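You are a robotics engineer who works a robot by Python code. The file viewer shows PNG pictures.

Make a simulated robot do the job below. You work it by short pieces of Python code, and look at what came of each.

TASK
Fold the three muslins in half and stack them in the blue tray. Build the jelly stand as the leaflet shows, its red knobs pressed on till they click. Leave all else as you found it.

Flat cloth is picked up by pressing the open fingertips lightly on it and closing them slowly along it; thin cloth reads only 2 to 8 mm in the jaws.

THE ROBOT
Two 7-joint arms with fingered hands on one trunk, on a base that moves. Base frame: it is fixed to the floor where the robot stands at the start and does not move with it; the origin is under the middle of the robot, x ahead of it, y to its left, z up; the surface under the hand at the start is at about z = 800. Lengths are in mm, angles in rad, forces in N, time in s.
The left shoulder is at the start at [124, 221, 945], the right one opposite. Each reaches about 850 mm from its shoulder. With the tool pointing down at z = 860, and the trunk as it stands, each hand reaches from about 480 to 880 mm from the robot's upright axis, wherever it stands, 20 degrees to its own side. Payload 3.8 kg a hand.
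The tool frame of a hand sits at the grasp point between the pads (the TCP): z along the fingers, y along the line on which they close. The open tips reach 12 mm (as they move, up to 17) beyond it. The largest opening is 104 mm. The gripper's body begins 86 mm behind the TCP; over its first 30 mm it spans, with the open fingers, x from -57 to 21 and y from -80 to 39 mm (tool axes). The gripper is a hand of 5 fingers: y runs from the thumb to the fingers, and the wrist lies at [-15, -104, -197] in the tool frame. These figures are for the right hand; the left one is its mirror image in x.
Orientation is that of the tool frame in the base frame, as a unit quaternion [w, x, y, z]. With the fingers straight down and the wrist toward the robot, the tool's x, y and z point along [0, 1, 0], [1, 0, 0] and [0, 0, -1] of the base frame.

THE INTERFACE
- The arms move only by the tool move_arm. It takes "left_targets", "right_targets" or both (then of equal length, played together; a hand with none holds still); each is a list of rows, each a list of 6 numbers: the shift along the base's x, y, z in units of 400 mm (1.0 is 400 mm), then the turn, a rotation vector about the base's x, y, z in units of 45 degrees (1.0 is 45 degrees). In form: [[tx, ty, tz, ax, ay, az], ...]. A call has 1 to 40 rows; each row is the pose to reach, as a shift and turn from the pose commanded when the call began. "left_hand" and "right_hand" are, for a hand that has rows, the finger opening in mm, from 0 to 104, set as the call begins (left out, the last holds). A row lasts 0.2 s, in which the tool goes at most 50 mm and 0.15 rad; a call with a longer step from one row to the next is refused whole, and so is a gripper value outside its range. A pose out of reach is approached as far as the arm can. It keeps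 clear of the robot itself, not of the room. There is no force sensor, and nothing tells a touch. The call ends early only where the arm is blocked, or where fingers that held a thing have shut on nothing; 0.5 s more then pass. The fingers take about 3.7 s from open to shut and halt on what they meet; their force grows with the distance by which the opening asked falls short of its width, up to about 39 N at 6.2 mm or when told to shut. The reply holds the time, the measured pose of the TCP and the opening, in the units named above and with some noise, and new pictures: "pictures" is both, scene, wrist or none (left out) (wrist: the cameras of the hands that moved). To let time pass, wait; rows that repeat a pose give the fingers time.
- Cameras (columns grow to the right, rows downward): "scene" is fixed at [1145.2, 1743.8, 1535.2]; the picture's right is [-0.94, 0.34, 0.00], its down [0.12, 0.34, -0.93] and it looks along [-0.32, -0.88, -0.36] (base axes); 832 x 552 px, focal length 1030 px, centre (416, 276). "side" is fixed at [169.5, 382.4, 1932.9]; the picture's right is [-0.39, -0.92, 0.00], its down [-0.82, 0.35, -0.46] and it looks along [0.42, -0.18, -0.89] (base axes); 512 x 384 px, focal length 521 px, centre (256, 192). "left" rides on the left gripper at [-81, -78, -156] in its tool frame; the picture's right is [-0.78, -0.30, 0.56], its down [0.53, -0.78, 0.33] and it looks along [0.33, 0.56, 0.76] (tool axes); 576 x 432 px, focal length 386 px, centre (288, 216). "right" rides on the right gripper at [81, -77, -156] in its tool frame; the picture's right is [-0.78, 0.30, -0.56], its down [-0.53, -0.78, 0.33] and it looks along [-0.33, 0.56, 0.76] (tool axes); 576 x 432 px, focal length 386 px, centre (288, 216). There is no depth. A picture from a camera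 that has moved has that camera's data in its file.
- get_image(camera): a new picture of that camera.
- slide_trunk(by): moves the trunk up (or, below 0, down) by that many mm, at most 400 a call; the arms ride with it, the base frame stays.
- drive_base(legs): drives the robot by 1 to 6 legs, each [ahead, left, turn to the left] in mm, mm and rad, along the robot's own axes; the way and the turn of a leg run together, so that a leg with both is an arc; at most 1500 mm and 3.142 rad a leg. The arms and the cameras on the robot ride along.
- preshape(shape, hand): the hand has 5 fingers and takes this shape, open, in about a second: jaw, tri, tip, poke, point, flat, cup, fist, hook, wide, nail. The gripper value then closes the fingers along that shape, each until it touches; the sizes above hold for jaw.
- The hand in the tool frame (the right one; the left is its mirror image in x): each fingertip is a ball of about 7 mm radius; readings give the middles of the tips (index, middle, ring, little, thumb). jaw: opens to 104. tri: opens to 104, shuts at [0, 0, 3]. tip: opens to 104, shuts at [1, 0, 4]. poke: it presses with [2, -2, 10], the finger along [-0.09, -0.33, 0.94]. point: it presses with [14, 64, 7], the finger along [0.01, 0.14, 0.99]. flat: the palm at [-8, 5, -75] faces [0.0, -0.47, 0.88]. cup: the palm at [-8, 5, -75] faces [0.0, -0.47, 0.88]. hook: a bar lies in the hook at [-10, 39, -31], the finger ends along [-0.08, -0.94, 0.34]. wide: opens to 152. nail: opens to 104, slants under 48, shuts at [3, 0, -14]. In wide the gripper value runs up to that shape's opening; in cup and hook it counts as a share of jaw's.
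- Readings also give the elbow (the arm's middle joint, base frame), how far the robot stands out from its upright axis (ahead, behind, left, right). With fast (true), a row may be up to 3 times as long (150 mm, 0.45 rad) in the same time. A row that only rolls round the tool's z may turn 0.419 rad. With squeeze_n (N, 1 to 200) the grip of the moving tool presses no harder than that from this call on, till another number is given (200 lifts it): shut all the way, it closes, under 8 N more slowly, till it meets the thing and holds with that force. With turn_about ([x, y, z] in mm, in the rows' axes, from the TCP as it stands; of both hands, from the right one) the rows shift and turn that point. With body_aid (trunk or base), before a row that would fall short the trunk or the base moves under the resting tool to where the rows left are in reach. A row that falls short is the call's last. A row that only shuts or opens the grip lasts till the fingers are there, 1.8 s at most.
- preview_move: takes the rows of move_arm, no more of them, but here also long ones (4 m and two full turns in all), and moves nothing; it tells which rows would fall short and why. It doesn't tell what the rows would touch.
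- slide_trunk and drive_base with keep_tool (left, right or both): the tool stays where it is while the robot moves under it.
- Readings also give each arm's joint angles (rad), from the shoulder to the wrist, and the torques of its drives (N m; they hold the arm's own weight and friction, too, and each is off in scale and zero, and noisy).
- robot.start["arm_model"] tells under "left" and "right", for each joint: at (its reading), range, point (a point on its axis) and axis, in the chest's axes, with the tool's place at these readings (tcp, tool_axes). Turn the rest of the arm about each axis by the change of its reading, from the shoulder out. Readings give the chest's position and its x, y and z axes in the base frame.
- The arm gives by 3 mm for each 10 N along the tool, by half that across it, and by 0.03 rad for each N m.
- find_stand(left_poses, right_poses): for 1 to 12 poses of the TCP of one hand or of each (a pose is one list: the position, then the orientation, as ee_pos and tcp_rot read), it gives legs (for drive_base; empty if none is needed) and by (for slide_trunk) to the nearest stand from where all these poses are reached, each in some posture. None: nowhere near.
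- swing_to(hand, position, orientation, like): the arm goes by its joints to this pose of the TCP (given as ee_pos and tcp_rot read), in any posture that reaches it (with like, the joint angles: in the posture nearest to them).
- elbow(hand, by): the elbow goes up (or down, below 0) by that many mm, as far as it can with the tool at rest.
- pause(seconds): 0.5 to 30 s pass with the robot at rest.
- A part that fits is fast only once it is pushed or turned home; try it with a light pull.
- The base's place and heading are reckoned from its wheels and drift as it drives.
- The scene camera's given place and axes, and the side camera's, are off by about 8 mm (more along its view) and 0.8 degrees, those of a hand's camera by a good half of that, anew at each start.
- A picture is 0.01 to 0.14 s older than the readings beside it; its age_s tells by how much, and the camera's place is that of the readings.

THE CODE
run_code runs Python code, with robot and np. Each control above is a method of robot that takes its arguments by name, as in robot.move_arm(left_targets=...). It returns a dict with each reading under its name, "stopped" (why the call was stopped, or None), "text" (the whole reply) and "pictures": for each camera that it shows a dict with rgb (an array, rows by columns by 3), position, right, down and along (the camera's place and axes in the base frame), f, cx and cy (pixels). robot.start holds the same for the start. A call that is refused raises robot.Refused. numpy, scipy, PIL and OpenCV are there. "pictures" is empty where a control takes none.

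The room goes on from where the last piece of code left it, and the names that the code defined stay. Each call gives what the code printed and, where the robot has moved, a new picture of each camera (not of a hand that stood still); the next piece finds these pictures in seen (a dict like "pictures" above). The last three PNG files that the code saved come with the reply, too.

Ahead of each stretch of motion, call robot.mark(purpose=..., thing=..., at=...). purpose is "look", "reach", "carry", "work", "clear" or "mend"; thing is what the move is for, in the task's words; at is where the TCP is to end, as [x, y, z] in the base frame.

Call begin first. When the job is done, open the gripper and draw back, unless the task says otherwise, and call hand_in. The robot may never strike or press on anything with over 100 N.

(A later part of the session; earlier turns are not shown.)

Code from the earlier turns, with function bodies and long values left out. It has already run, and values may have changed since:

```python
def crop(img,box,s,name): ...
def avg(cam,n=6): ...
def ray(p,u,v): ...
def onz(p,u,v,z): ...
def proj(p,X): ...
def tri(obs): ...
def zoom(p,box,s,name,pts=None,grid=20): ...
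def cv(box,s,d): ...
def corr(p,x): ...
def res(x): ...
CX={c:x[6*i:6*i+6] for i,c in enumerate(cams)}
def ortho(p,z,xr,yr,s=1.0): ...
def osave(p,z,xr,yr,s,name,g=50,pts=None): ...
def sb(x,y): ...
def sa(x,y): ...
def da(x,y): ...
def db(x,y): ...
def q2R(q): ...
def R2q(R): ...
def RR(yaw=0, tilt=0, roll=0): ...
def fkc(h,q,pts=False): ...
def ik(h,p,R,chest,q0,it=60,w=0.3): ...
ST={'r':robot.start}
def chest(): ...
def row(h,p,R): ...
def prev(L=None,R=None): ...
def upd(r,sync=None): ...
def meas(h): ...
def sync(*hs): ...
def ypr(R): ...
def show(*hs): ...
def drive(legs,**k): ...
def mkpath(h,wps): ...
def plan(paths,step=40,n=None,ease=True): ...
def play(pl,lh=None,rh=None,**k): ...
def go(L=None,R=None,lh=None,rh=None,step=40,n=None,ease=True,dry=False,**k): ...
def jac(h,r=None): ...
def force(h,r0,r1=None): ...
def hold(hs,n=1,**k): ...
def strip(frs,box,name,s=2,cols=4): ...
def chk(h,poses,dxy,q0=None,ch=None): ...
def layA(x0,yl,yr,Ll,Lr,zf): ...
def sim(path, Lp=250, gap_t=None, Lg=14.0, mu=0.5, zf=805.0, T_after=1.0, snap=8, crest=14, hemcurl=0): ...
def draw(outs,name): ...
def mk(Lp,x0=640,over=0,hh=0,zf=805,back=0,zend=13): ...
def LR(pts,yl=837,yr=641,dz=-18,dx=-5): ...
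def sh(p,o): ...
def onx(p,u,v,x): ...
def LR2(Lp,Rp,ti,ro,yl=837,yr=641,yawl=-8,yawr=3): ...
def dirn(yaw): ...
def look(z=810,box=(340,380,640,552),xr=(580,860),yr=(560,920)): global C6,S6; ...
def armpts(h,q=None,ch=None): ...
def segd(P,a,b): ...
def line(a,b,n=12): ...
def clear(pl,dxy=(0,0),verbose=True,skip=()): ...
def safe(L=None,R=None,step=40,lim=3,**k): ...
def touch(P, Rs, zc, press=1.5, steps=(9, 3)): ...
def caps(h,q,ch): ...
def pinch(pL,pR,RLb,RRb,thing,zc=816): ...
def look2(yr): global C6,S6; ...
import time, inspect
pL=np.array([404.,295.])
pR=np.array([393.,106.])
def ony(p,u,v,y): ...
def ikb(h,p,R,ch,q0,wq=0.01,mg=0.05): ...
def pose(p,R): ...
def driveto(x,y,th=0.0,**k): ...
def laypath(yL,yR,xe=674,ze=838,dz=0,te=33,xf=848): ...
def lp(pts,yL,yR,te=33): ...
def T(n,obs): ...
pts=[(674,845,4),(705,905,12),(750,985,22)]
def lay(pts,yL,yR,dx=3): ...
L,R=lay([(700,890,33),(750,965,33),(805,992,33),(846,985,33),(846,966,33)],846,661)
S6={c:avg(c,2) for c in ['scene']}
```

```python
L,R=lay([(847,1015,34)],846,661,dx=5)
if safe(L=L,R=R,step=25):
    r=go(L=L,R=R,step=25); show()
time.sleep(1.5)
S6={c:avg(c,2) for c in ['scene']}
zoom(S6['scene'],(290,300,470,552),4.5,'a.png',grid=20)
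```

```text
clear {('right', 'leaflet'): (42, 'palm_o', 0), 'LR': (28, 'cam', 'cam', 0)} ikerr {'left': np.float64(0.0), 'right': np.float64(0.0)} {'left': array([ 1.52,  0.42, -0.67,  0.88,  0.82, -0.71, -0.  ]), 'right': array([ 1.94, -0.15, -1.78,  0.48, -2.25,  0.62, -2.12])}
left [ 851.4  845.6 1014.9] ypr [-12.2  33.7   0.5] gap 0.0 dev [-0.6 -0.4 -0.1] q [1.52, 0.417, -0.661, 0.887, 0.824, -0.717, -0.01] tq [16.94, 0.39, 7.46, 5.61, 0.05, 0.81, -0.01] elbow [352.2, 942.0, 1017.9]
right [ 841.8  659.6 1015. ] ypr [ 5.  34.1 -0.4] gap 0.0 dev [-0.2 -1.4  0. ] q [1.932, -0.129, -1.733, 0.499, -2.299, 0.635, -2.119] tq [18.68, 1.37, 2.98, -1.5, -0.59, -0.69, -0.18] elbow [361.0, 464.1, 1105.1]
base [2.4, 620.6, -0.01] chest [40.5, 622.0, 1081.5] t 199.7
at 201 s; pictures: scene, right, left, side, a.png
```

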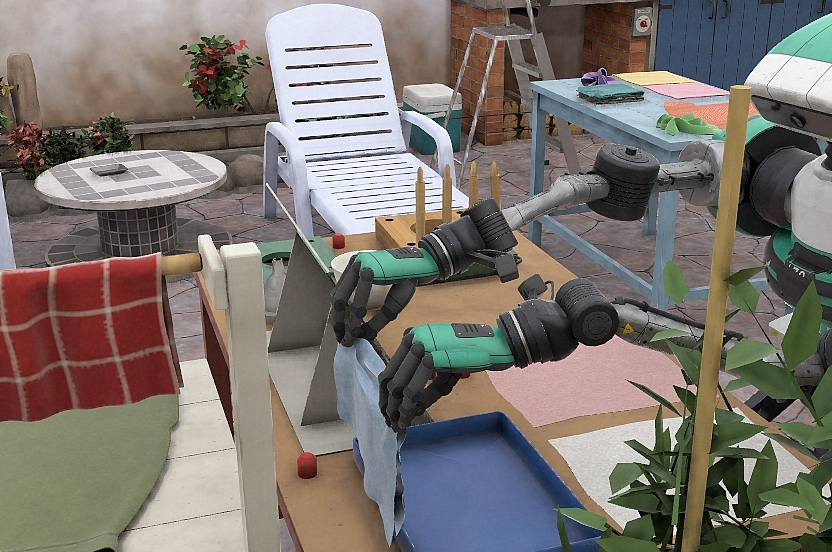

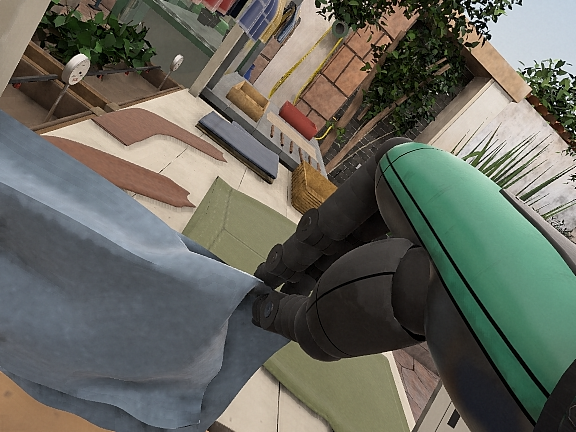

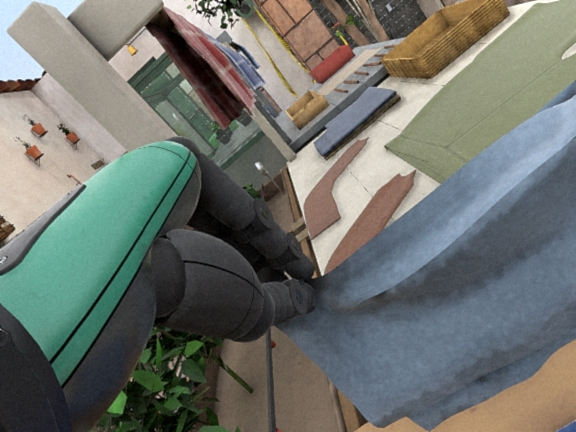

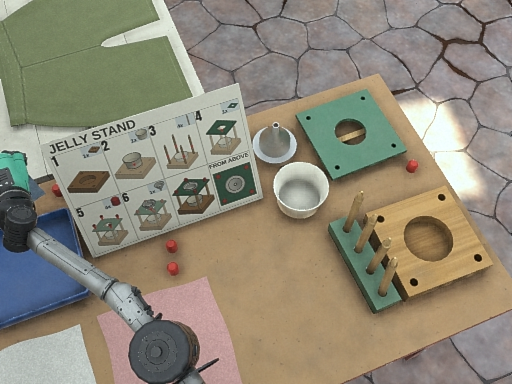

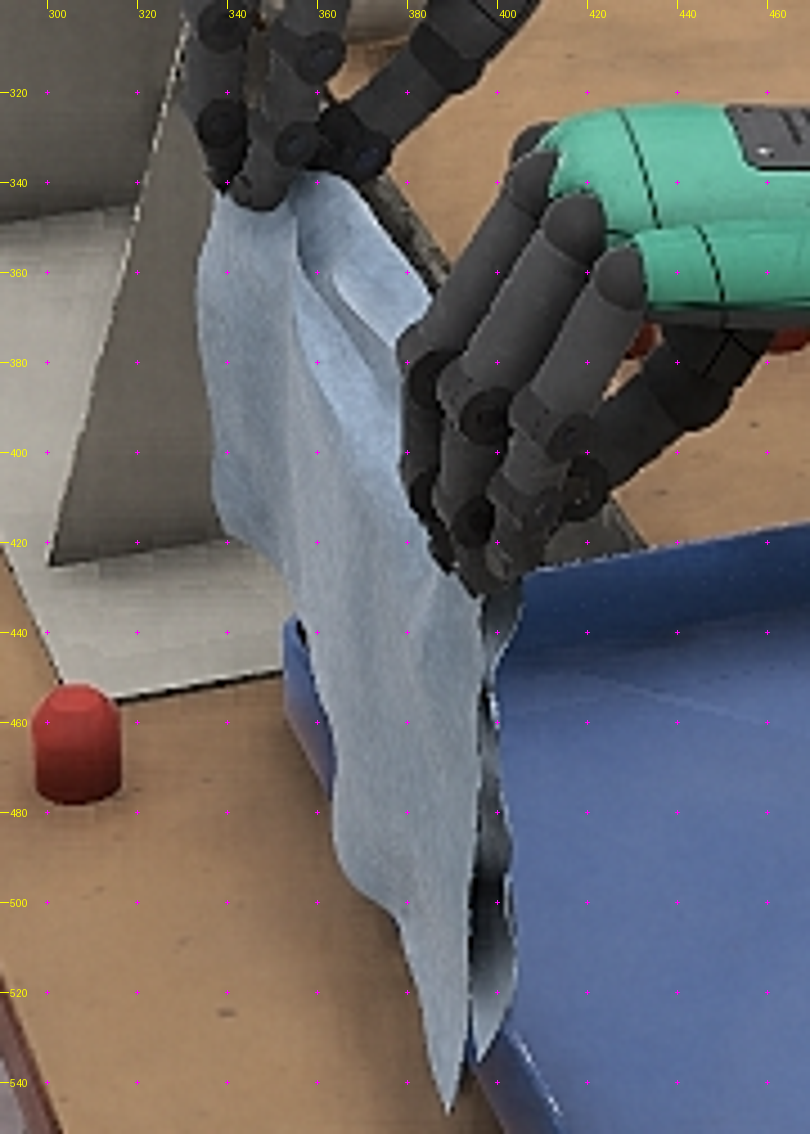

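```python
s=sh(corr(S6['scene'],CX['scene']),np.array([0,6,4.]))
for n,(u,v,y) in dict(Lfar=(389,546,858),Lnear=(395.5,535,868),Lgrip=(399,432,848),mid=(365,492,770),mid2=(365,492,740),Rfar=(337,415,625),Rgrip=(347,346,660)).items():
    print(n,ony(s,u,v,y).round(0))
S7={c:avg(c,2) for c in ['left','right']}; C7={c:corr(S7[c],CX[c]) for c in S7}
print(tri([(C7['left'],380,427),(s,395.5,535)]))
for u,v in [(410,418),(440,420),(480,400),(520,375),(570,345)]: print('L',u,onx(C7['left'],u,v,845).round(0))
for u,v in [(0,345),(30,378),(80,400),(130,412),(170,428)]: print('R',u,onx(C7['right'],u,v,840).round(0))
```

```text
Lfar [867. 858. 858.]
Lnear [862. 868. 877.]
Lgrip [850. 848. 988.]
mid [866. 770. 871.]
mid2 [857. 740. 850.]
Rfar [857. 625. 893.]
Rgrip [ 850.  660. 1003.]
(array([864.41352409, 874.60695143, 882.23486666]), [array([-0. , -0.2]), array([0.1, 0. ])])
L 410 [845. 850. 898.]
L 440 [845. 838. 883.]
L 480 [845. 812. 879.]
L 520 [845. 785. 879.]
L 570 [845. 754. 877.]
R 0 [840. 753. 899.]
R 30 [840. 731. 887.]
R 80 [840. 703. 889.]
R 130 [840. 677. 898.]
R 170 [840. 653. 901.]
at 201 s; pictures: none, as the robot has not moved
```

```python
L,R=lay([(846,975,33),(836,954,33),(806,938,33),(757,911,33),(710,873,33),(686,848,33),(673,836,33)],846,661)
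robot.mark(purpose='work',thing='blue muslin',at=[670,661,836])
if safe(L=L,R=R,step=20):
    r=go(L=L,R=R,step=20); show()
time.sleep(1)
look(z=811,box=(340,330,640,552),xr=(600,860),yr=(580,920))
```

```text
clear {('right', 'leaflet'): (40, 'palm_o', 3), 'LR': (28, 'cam', 'cam', 14)} ikerr {'left': np.float64(0.0), 'right': np.float64(0.0)} {'left': array([ 0.68,  0.82, -0.5 ,  1.81,  0.39, -0.65,  0.56]), 'right': array([ 1.98,  0.19, -2.15,  1.58, -2.81,  1.08, -1.14])}
left [675.6 845.7 836.2] ypr [-12.2  33.    0.7] gap 0.0 dev [-0.4 -0.3  0.2] q [0.682, 0.826, -0.508, 1.815, 0.391, -0.646, 0.562] tq [10.39, 3.56, 10.77, 5.0, -0.33, 0.56, -0.01] elbow [197.1, 1045.9, 896.2]
right [669.2 660.3 835.6] ypr [ 5.2 32.9 -0.6] gap 0.0 dev [-0.8 -0.7 -0.4] q [1.909, 0.237, -2.059, 1.587, -2.855, 1.101, -1.223] tq [15.76, 1.01, 7.59, -1.3, -0.79, 0.29, -0.26] elbow [366.1, 354.0, 1088.9]
base [2.4, 620.6, -0.01] chest [40.5, 621.9, 1081.1] t 204.8
at 205 s; pictures: scene, right, left, side, a.png, b.png, c.png
```

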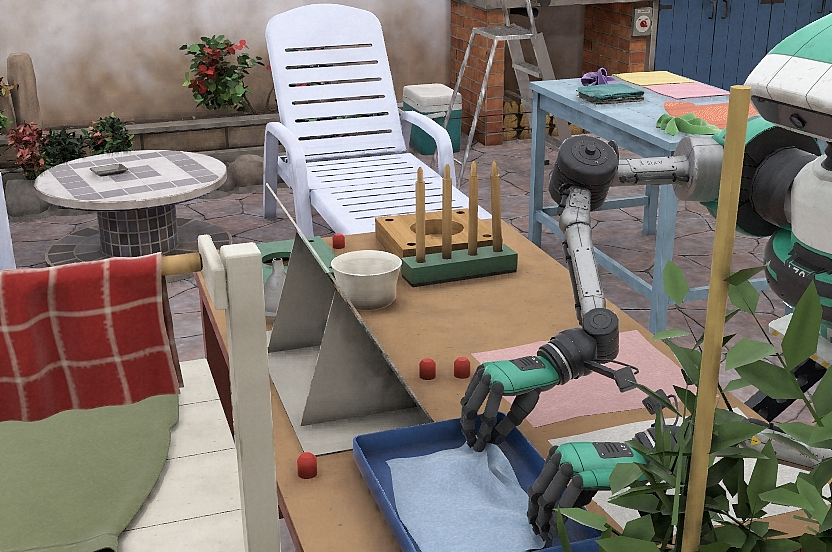

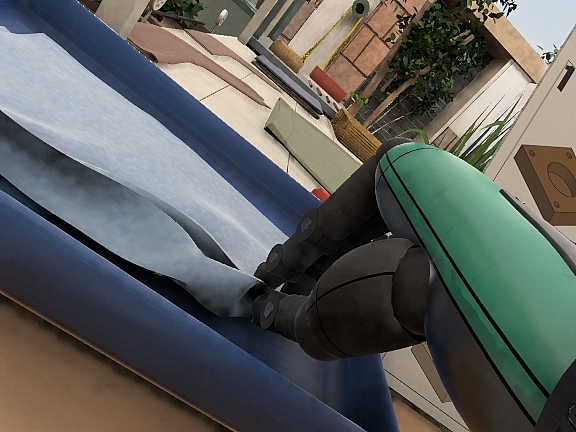

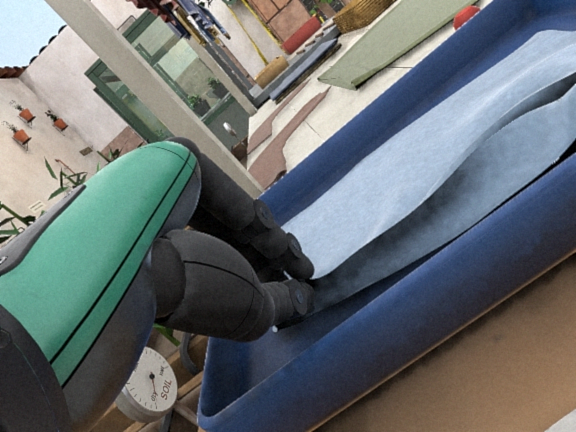

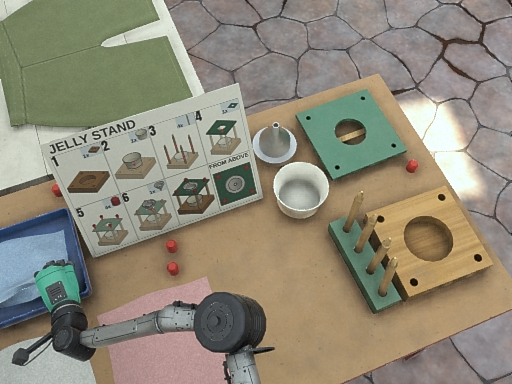

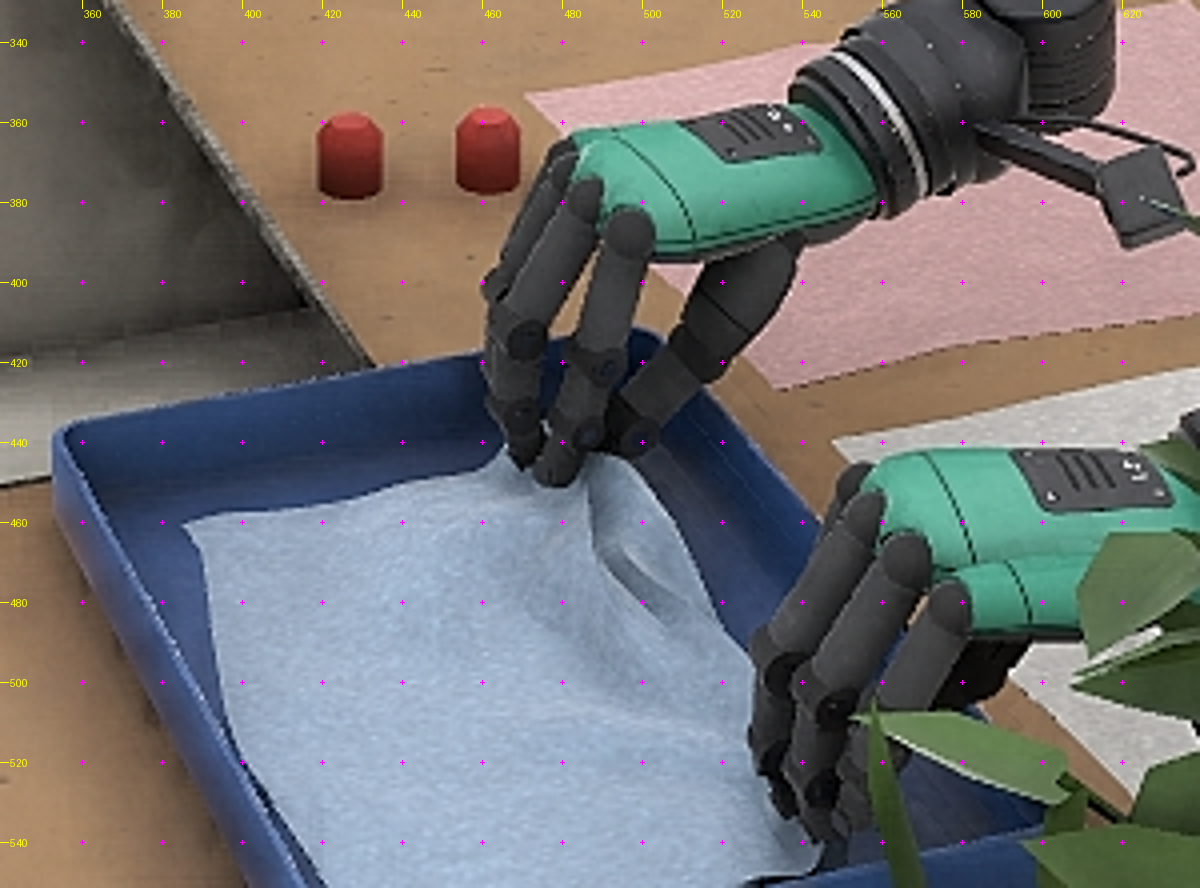

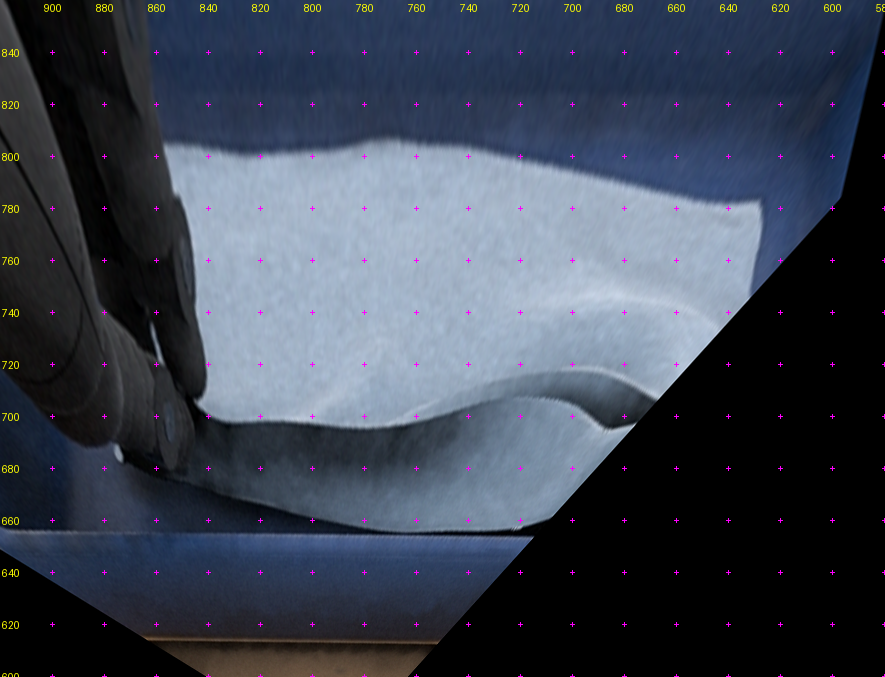

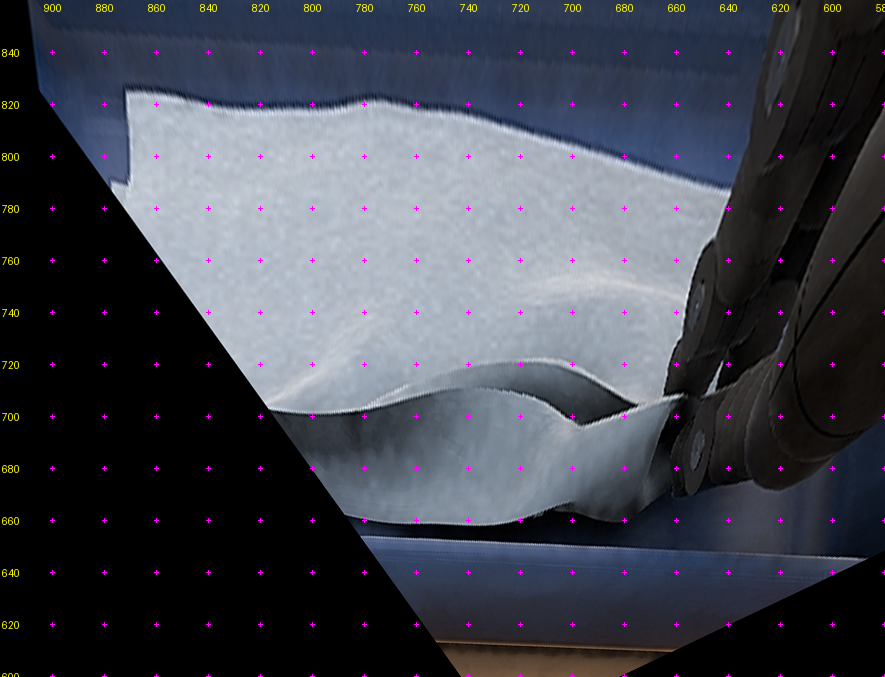

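```python
L=[(np.array([670,846,858.]),RR(-12,33,.5)),(np.array([655,846,866.]),RR(-12,33,.5))]
R=[(np.array([667,661,853.]),RR(5,33,-.5)),(np.array([657,661,860.]),RR(5,33,-.5))]
if safe(L=L,R=R,step=10):
    r=go(L=L,R=R,step=10); show()
time.sleep(.7)
look(z=810,box=(340,330,640,552),xr=(600,860),yr=(580,920))
```

```text
clear {'LR': (28, 'cam', 'cam', 2)} ikerr {'left': np.float64(0.0), 'right': np.float64(0.0)} {'left': array([ 0.66,  0.89, -0.47,  1.93,  0.42, -0.72,  0.6 ]), 'right': array([ 2.04,  0.22, -2.13,  1.66, -2.77,  1.12, -1.16])}
left [654.5 845.8 866.5] ypr [-12.3  33.1   0.8] gap 0.0 dev [-0.5 -0.2  0.5] q [0.66, 0.89, -0.463, 1.937, 0.422, -0.723, 0.593] tq [9.11, 4.07, 11.55, 4.88, -0.39, 0.53, 0.07] elbow [187.2, 1059.9, 906.1]
right [656.8 660.1 859.8] ypr [ 5.2 32.9 -0.6] gap 0.0 dev [-0.2 -0.9 -0.2] q [1.96, 0.267, -2.037, 1.669, -2.813, 1.141, -1.25] tq [15.2, 0.5, 7.59, -1.81, -0.88, 0.31, -0.19] elbow [364.0, 346.1, 1103.9]
base [2.4, 620.6, -0.01] chest [40.3, 621.9, 1081.1] t 206.1
at 206 s; pictures: scene, right, left, side, a.png, b.png, c.png
```

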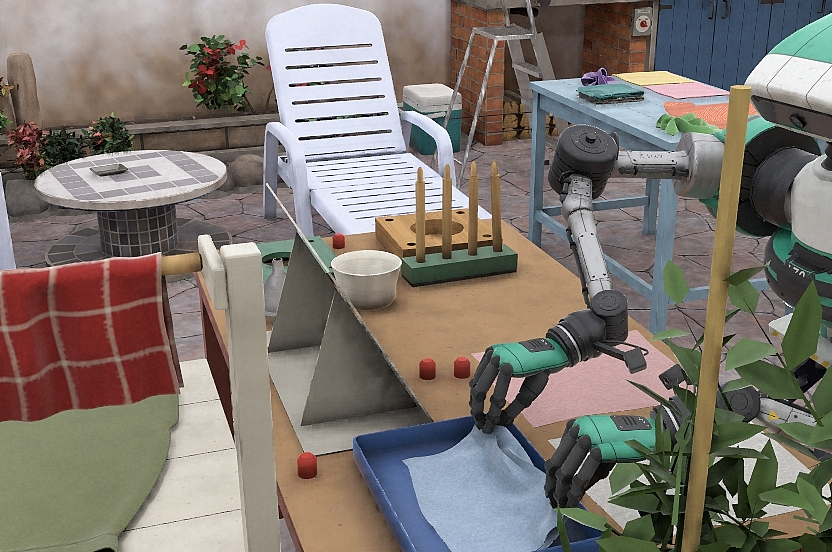

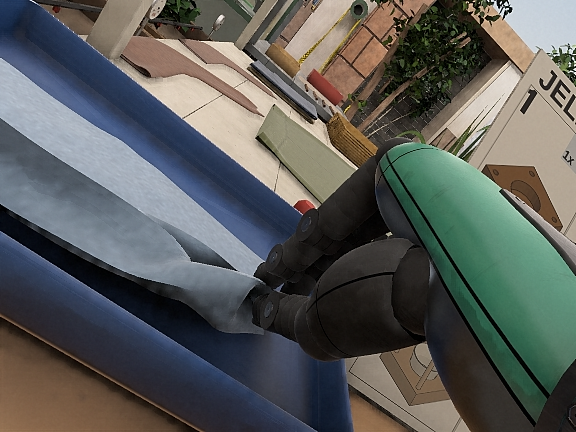

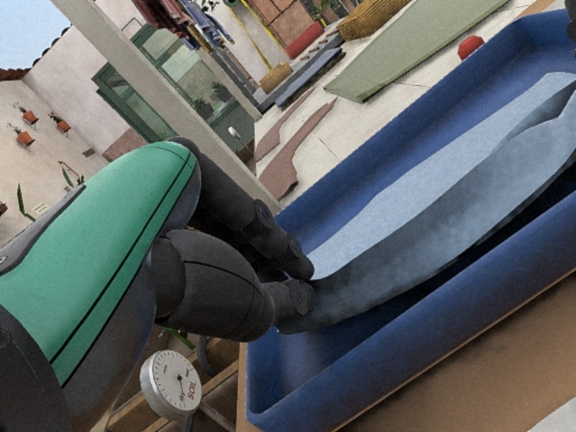

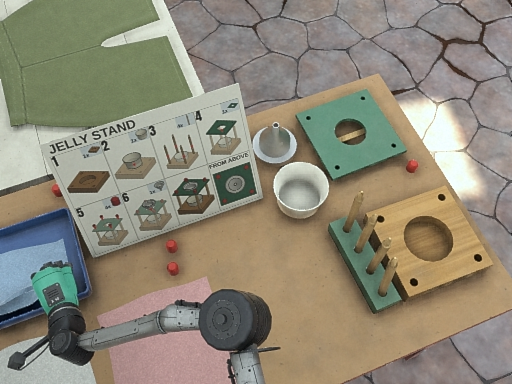

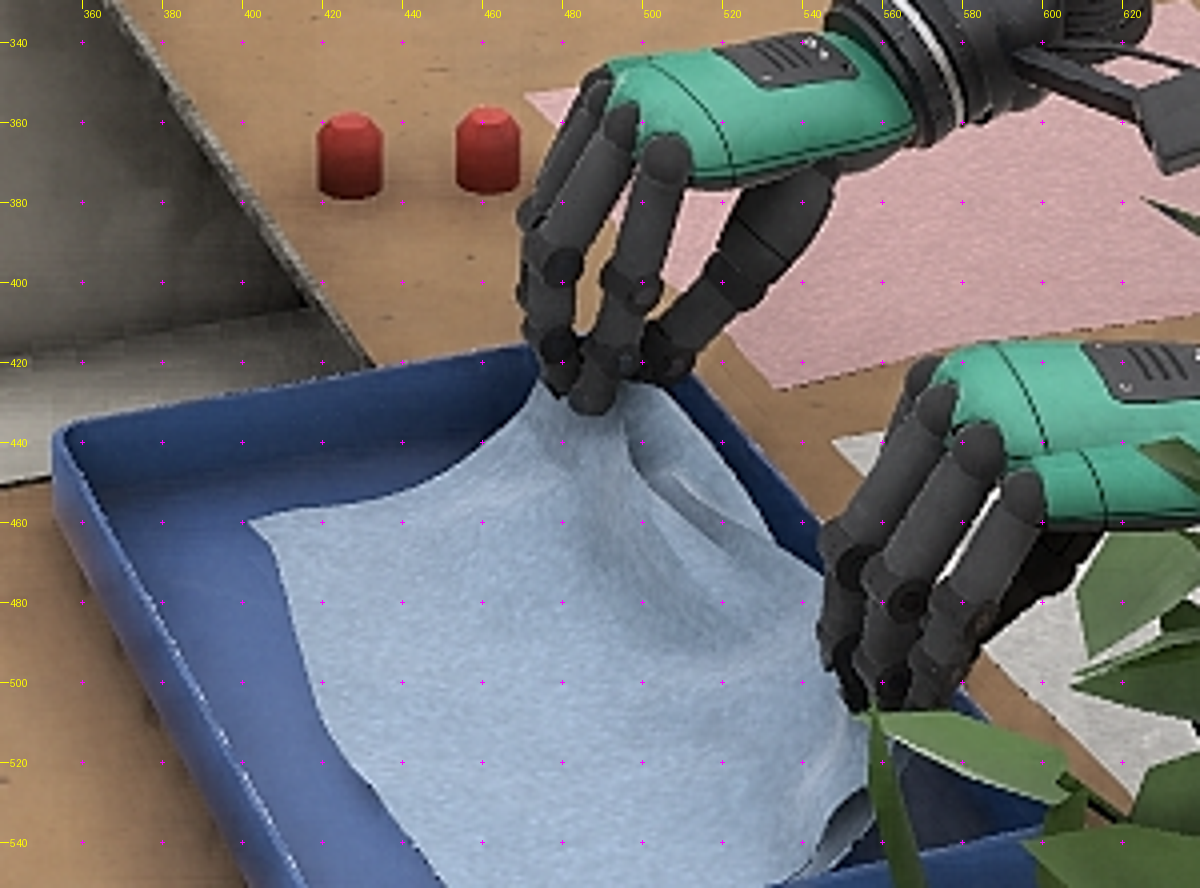

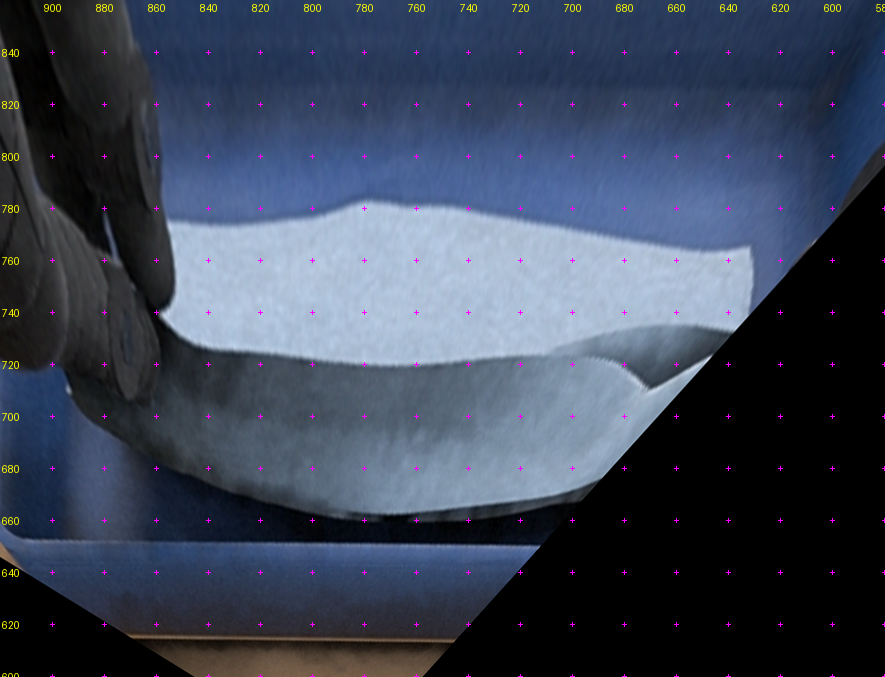

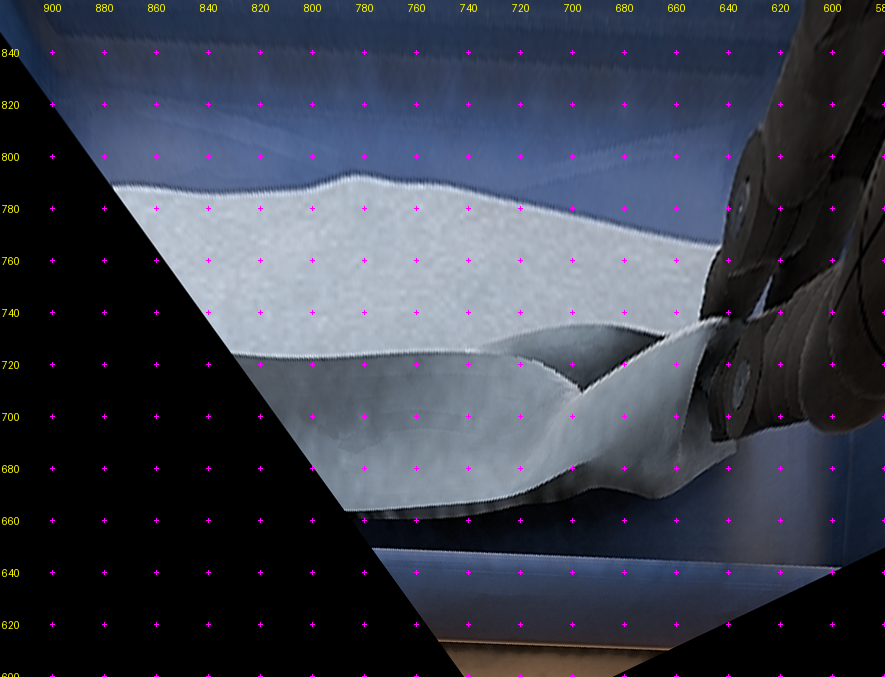

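```python
show()
L=[(np.array([661,846,841.]),RR(-12,25,.5))]
R=[(np.array([659,661,840.]),RR(5,25,-.5))]
if safe(L=L,R=R,step=12):
    r=go(L=L,R=R,step=12)
    if not r['stopped']:
        robot.mark(purpose='clear',thing='blue muslin',at=[607,659,945])
        r=hold(['left','right'],1,lh=20,rh=20)
        L,R=lay([(657,856,25),(642,890,22),(610,945,12)],846,661)
        r=go(L=L,R=R,step=22); show()
time.sleep(1)
look(z=810,box=(340,330,640,552),xr=(600,860),yr=(580,920))
```

```text
left [654.5 845.8 866.5] ypr [-12.3  33.1   0.8] gap 0.0 dev [-0.5 -0.2  0.5] q [0.66, 0.89, -0.463, 1.937, 0.422, -0.723, 0.593] tq [9.11, 4.07, 11.55, 4.88, -0.39, 0.53, 0.07] elbow [187.2, 1059.9, 906.1]
right [656.8 660.1 859.8] ypr [ 5.2 32.9 -0.6] gap 0.0 dev [-0.2 -0.9 -0.2] q [1.96, 0.267, -2.037, 1.669, -2.813, 1.141, -1.25] tq [15.2, 0.5, 7.59, -1.81, -0.88, 0.31, -0.19] elbow [364.0, 346.1, 1103.9]
base [2.4, 620.6, -0.01] chest [40.3, 621.9, 1081.1] t 206.1
clear {'LR': (24, 'cam', 'cam', 4)} ikerr {'left': np.float64(0.0), 'right': np.float64(0.0)} {'left': array([ 0.77,  0.86, -0.55,  1.84,  0.54, -0.82,  0.51]), 'right': array([ 1.99,  0.23, -2.07,  1.59, -2.62,  1.04, -1.31])}
left [612.5 846.3 944.8] ypr [-12.2  12.    0.5] gap 20.4 dev [-0.5  0.3 -0.2] q [1.058, 0.906, -0.524, 1.946, 0.869, -1.33, 0.457] tq [11.07, 2.38, 11.06, 2.85, -0.54, 0.56, 0.04] elbow [241.0, 1061.9, 961.1]
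right [606.9 660.3 944.8] ypr [ 5.2 12.3 -0.2] gap 20.6 dev [-0.1 -0.7 -0.2] q [2.168, 0.33, -1.843, 1.702, -2.117, 1.171, -1.679] tq [15.22, 1.82, 7.92, -2.04, -0.8, -0.11, -0.18] elbow [345.8, 329.9, 1166.0]
base [2.4, 620.6, -0.01] chest [40.6, 622.1, 1080.8] t 210.6
at 211 s; pictures: scene, right, left, side, a.png, b.png, c.png
```

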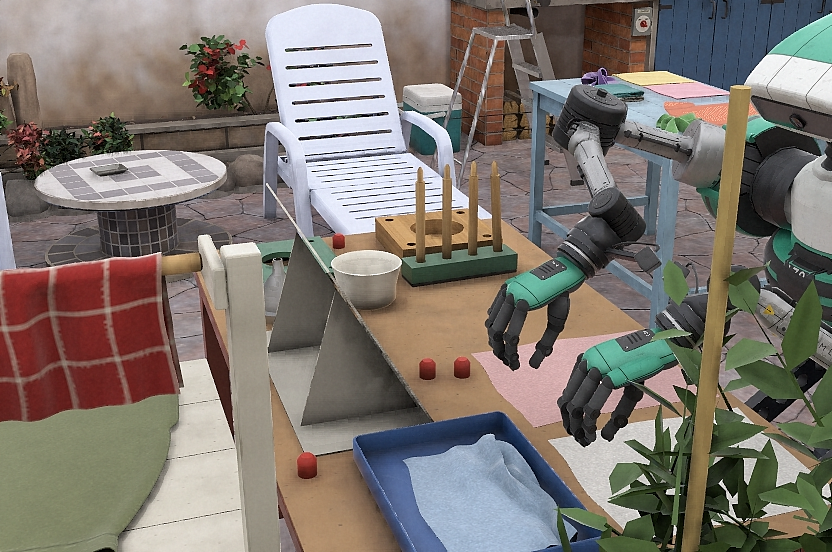

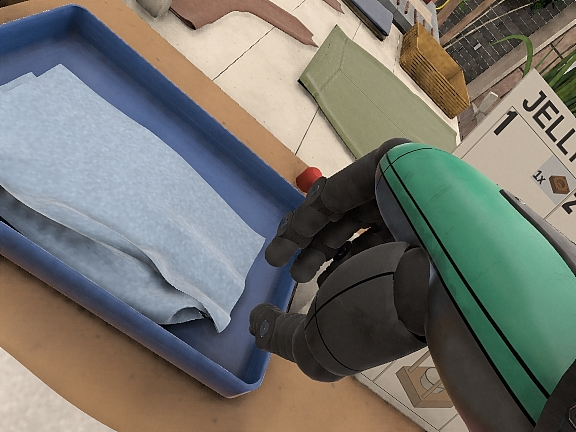

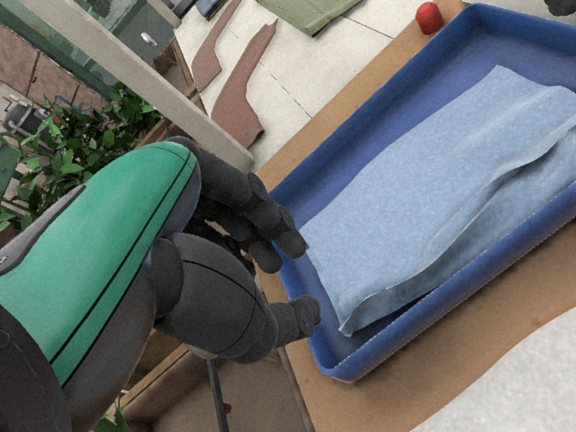

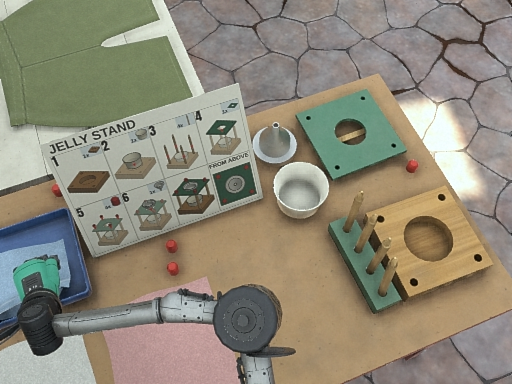

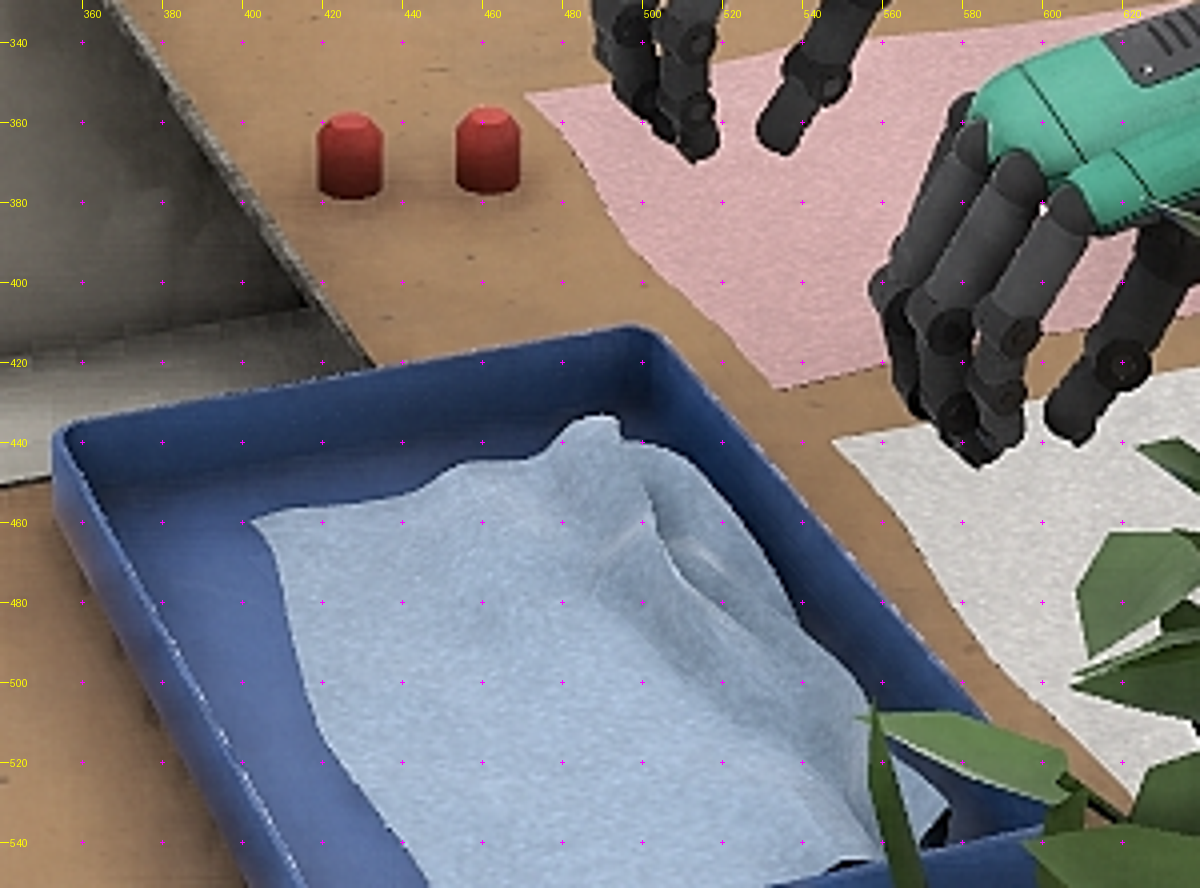

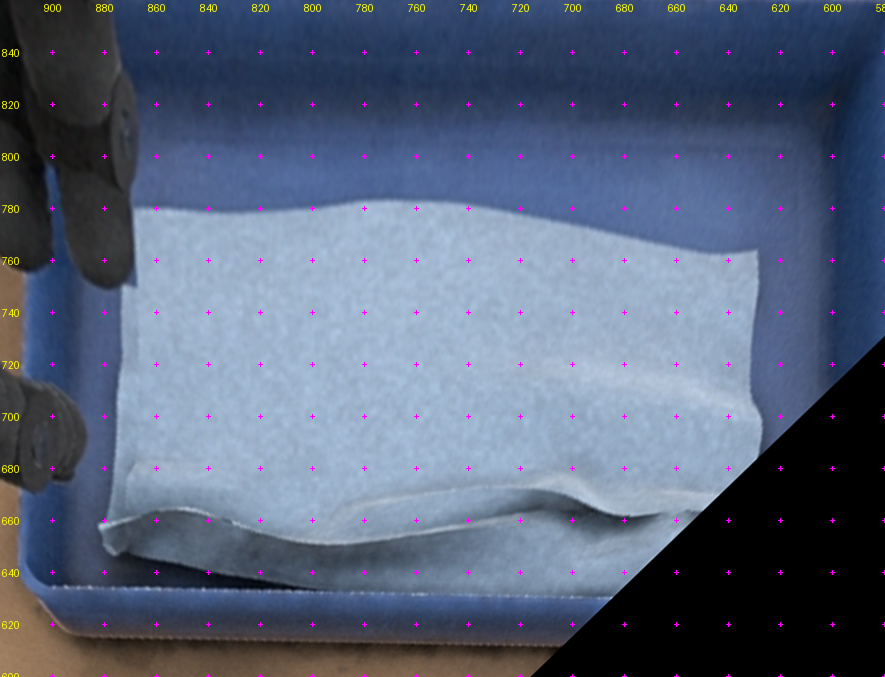

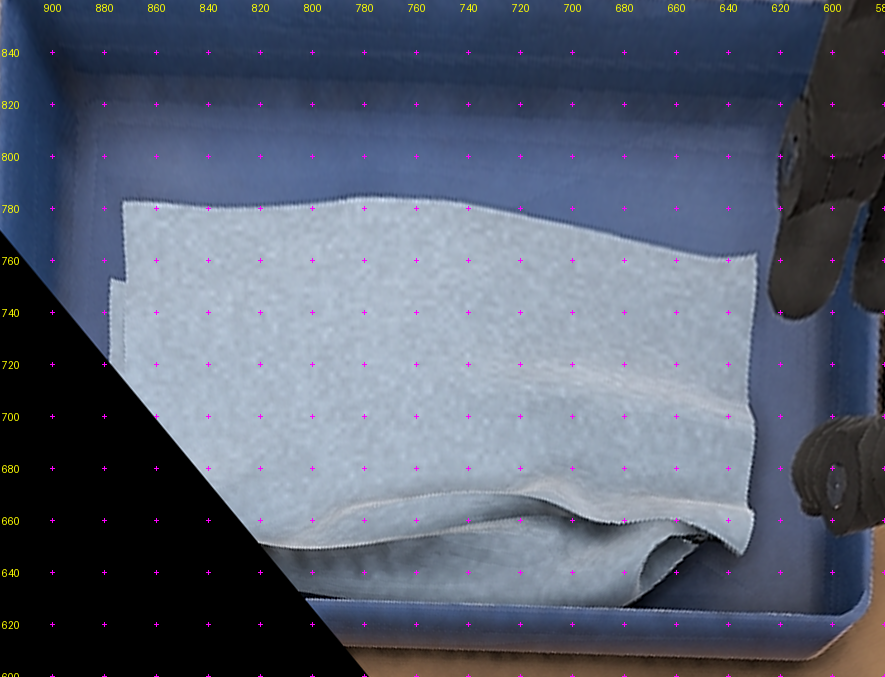

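```python
robot.mark(purpose='reach',thing='pink muslin',at=[408,378,816])
r=driveto(-62,615,-0.01)
RLb=RR(-7,0.8,0.5); RRb=RR(2,0.8,-0.5)
L=[(np.array([470,690,930.]),RR(-9,5,.5)),(np.array([416,578,875.]),RLb)]
R=[(np.array([462,495,930.]),RR(3,5,-.5)),(np.array([408,378,875.]),RRb)]
if not r['stopped'] and safe(L=L,R=R,step=36):
    r=go(L=L,R=R,step=36,lh=60,rh=60,squeeze_n=14); show()
S6={c:avg(c,2) for c in ['left','right']}
C6={c:corr(S6[c],CX[c]) for c in S6}
osave(C6['left'],803.5,(240,680),(300,680),2,'a.png',g=20)
osave(C6['right'],803.5,(240,680),(300,680),2,'b.png',g=20)
```

```text
clear {'LR': (7, 'cam', 'cam', 9)} ikerr {'left': np.float64(0.0), 'right': np.float64(0.0)} {'left': array([ 1.32,  0.35, -1.15,  2.05,  0.57, -1.81,  1.2 ]), 'right': array([ 2.12,  1.4 , -1.9 ,  2.37, -2.11,  1.15, -2.09])}
left [413.3 578.9 877.2] ypr [-6.9  0.8  0.4] gap 60.5 dev [-2.7  0.9  2.2] q [1.194, 0.283, -1.035, 2.049, 0.459, -1.876, 1.086] tq [10.98, -1.64, 10.11, 3.67, -0.72, 0.16, -0.04] elbow [259.9, 892.1, 919.0]
right [405.5 378.5 876.6] ypr [ 2.   1.  -0.6] gap 58.8 dev [-2.5  0.5  1.6] q [2.246, 1.395, -2.021, 2.377, -2.107, 1.141, -2.077] tq [7.99, -2.76, 7.48, -0.54, -0.53, -0.42, -0.15] elbow [84.2, 111.9, 1093.1]
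base [-64.7, 616.4, -0.009] chest [-25.4, 616.4, 1080.0] t 216.9
at 217 s; pictures: scene, right, left, side, a.png, b.png
```

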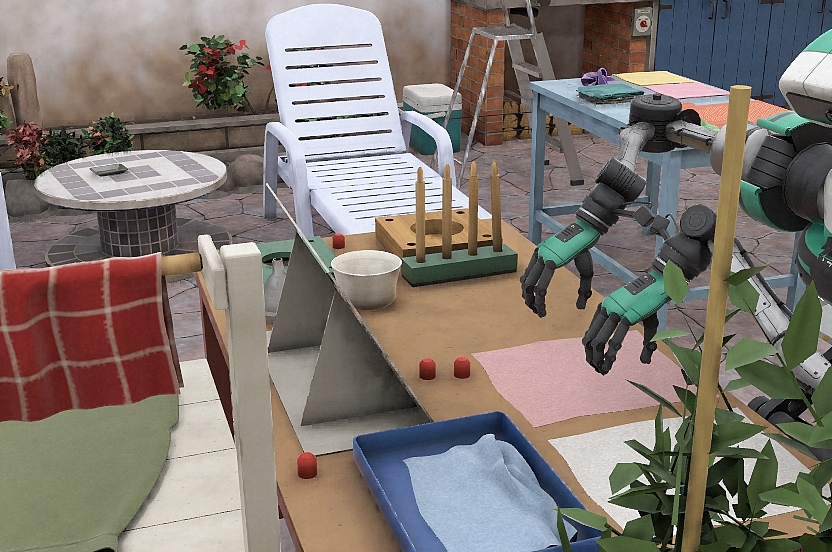

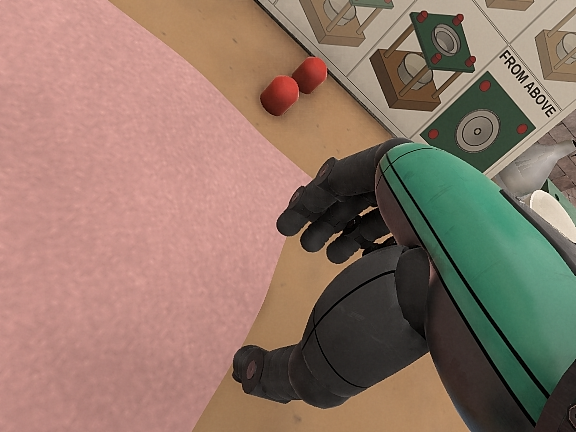

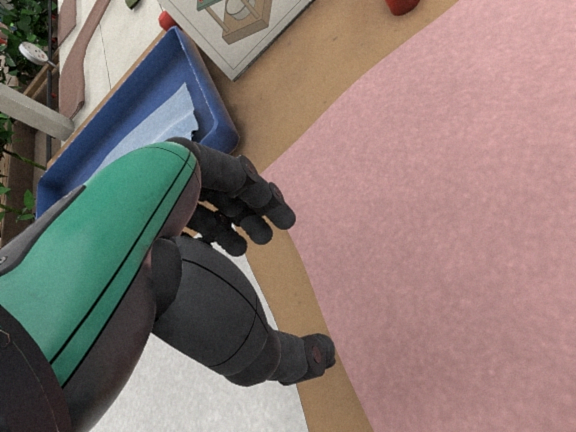

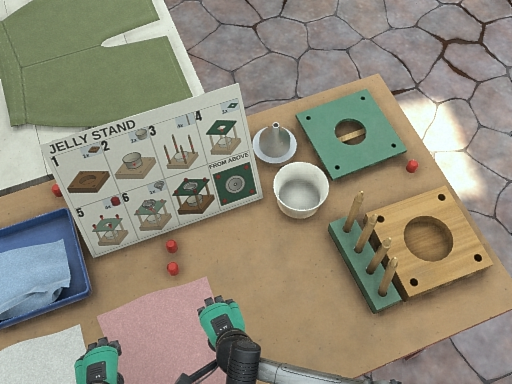

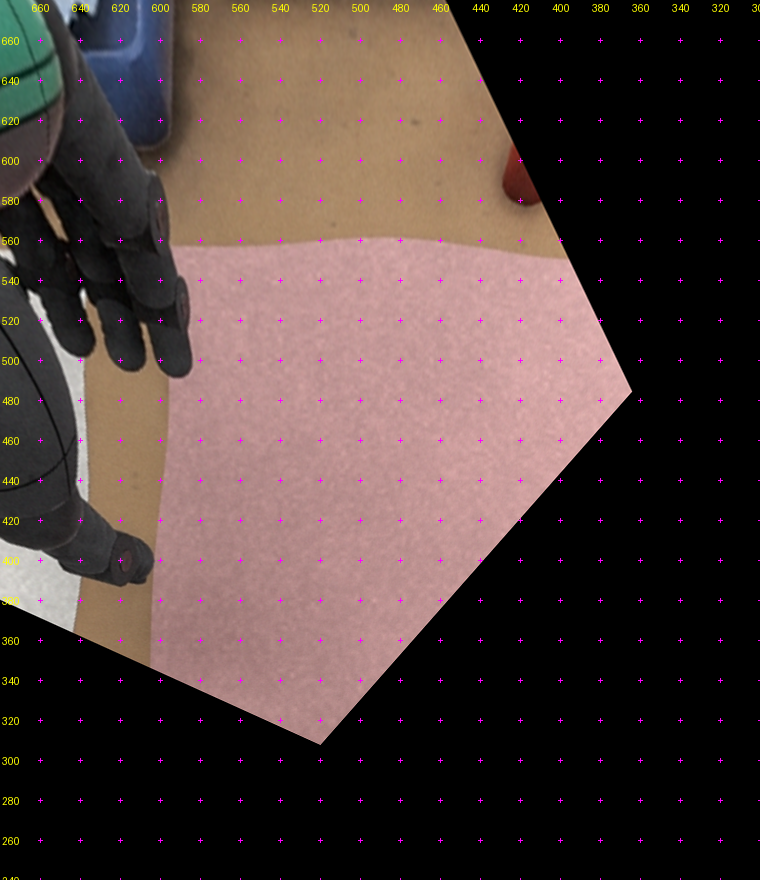

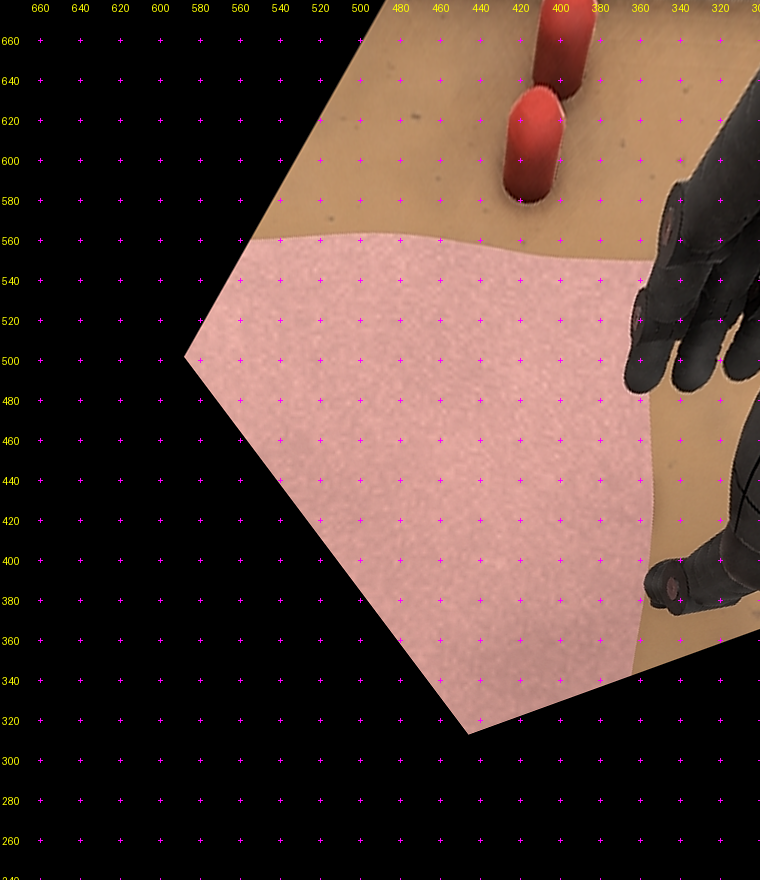

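```python
r=upd(robot.get_image(camera='left')); sync()
pL=np.array([414.5,577.]); pR=np.array([407.,380.])
print(clear({'left':[(np.r_[pL,816],RLb)],'right':[(np.r_[pR,816],RRb)]}))
dv=touch({'left':pL,'right':pR},{'left':RLb,'right':RRb},816,press=1.6,steps=(40,20,8,3))
print(ST['r']['left_fingertips'],ST['r']['right_fingertips']); show()
```

```text
Traceback (most recent call last):
  File "code96", line 1, in <module>
    r=upd(robot.get_image(camera='left')); sync()
                                           ~~~~^^
  File "code8", line 12, in sync
    for h in hs or('left','right'): CMD[h]=list(meas(h))
                                                ~~~~^^^
  File "code8", line 10, in meas
    def meas(h): r=ST['r']; return np.array(r[h+'_ee_pos'],float),q2R(r[h+'_tcp_rot'])
                                            ~^^^^^^^^^^^^^
KeyError: 'left_ee_pos'
at 217 s; pictures: none, as the robot has not moved
```

```python
r=upd(robot.pause(seconds=0.5)); show(); sync()
pL=np.array([414.5,577.]); pR=np.array([407.,380.])
c=clear({'left':[(np.r_[pL,816],RLb)],'right':[(np.r_[pR,816],RRb)]})
if c>=2:
    dv=touch({'left':pL,'right':pR},{'left':RLb,'right':RRb},816,press=1.6,steps=(40,20,8,3))
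    print(ST['r']['left_fingertips'],ST['r']['right_fingertips']); show()
```

```text
left [413.4 578.8 877.4] ypr [-6.9  0.8  0.4] gap 60.5 dev [-2.6  0.8  2.4] q [1.194, 0.283, -1.033, 2.051, 0.459, -1.874, 1.086] tq [10.77, -1.2, 9.69, 3.61, -0.79, 0.17, 0.01] elbow [259.9, 892.1, 919.0]
right [405.6 378.5 876.7] ypr [ 2.   1.  -0.6] gap 58.8 dev [-2.4  0.5  1.7] q [2.246, 1.393, -2.021, 2.375, -2.105, 1.141, -2.077] tq [8.26, -3.0, 6.9, -0.21, -0.58, -0.5, -0.25] elbow [85.1, 112.1, 1093.1]
base [-64.7, 616.3, -0.009] chest [-25.5, 616.4, 1080.0] t 217.4
clear {'LR': (4, 'cam', 'cam', 0)} ikerr {'left': np.float64(0.0), 'right': np.float64(0.0)} {'left': array([ 1.12,  0.33, -1.13,  2.02,  0.38, -1.74,  1.12]), 'right': array([ 2.09,  1.36, -2.08,  2.34, -2.31,  1.04, -1.97])}
touch z {'left': array([414.4, 576.5, 816.3]), 'right': array([406.3, 380.1, 815.7])} held up {'left': np.float64(1.9), 'right': np.float64(1.3)} F {'left': array([1.6, 0.4, 4.2]), 'right': array([ 3.8,  1.1, -1.2])}
[[-6.4, 36.8, 3.9], [10.7, 36.7, 3.3], [28.4, 37.6, 0.6], [43.0, 39.8, -12.7], [0.0, -37.8, 2.8]] [[5.9, 36.1, 3.9], [-11.8, 37.0, 4.0], [-27.9, 37.2, -0.4], [-42.1, 40.5, -11.5], [0.2, -38.5, 3.1]]
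left [414.4 576.5 816.3] ypr [-6.8  0.9  0.3] gap 60.7 dev [-0.1 -0.5  1.9] q [1.103, 0.332, -1.129, 2.018, 0.367, -1.737, 1.121] tq [8.74, -1.24, 7.62, 3.09, -0.24, -0.11, -0.05] elbow [241.9, 905.0, 899.0]
right [406.3 380.1 815.7] ypr [ 1.9  0.6 -0.4] gap 59.0 dev [-0.7  0.1  1.3] q [2.096, 1.354, -2.091, 2.342, -2.306, 1.031, -1.969] tq [7.69, -1.94, 6.25, 0.65, -0.24, -0.19, -0.27] elbow [96.0, 115.0, 1083.9]
base [-64.7, 616.3, -0.009] chest [-26.5, 616.6, 1081.5] t 218.8
at 219 s; pictures: scene, right, left, side
```

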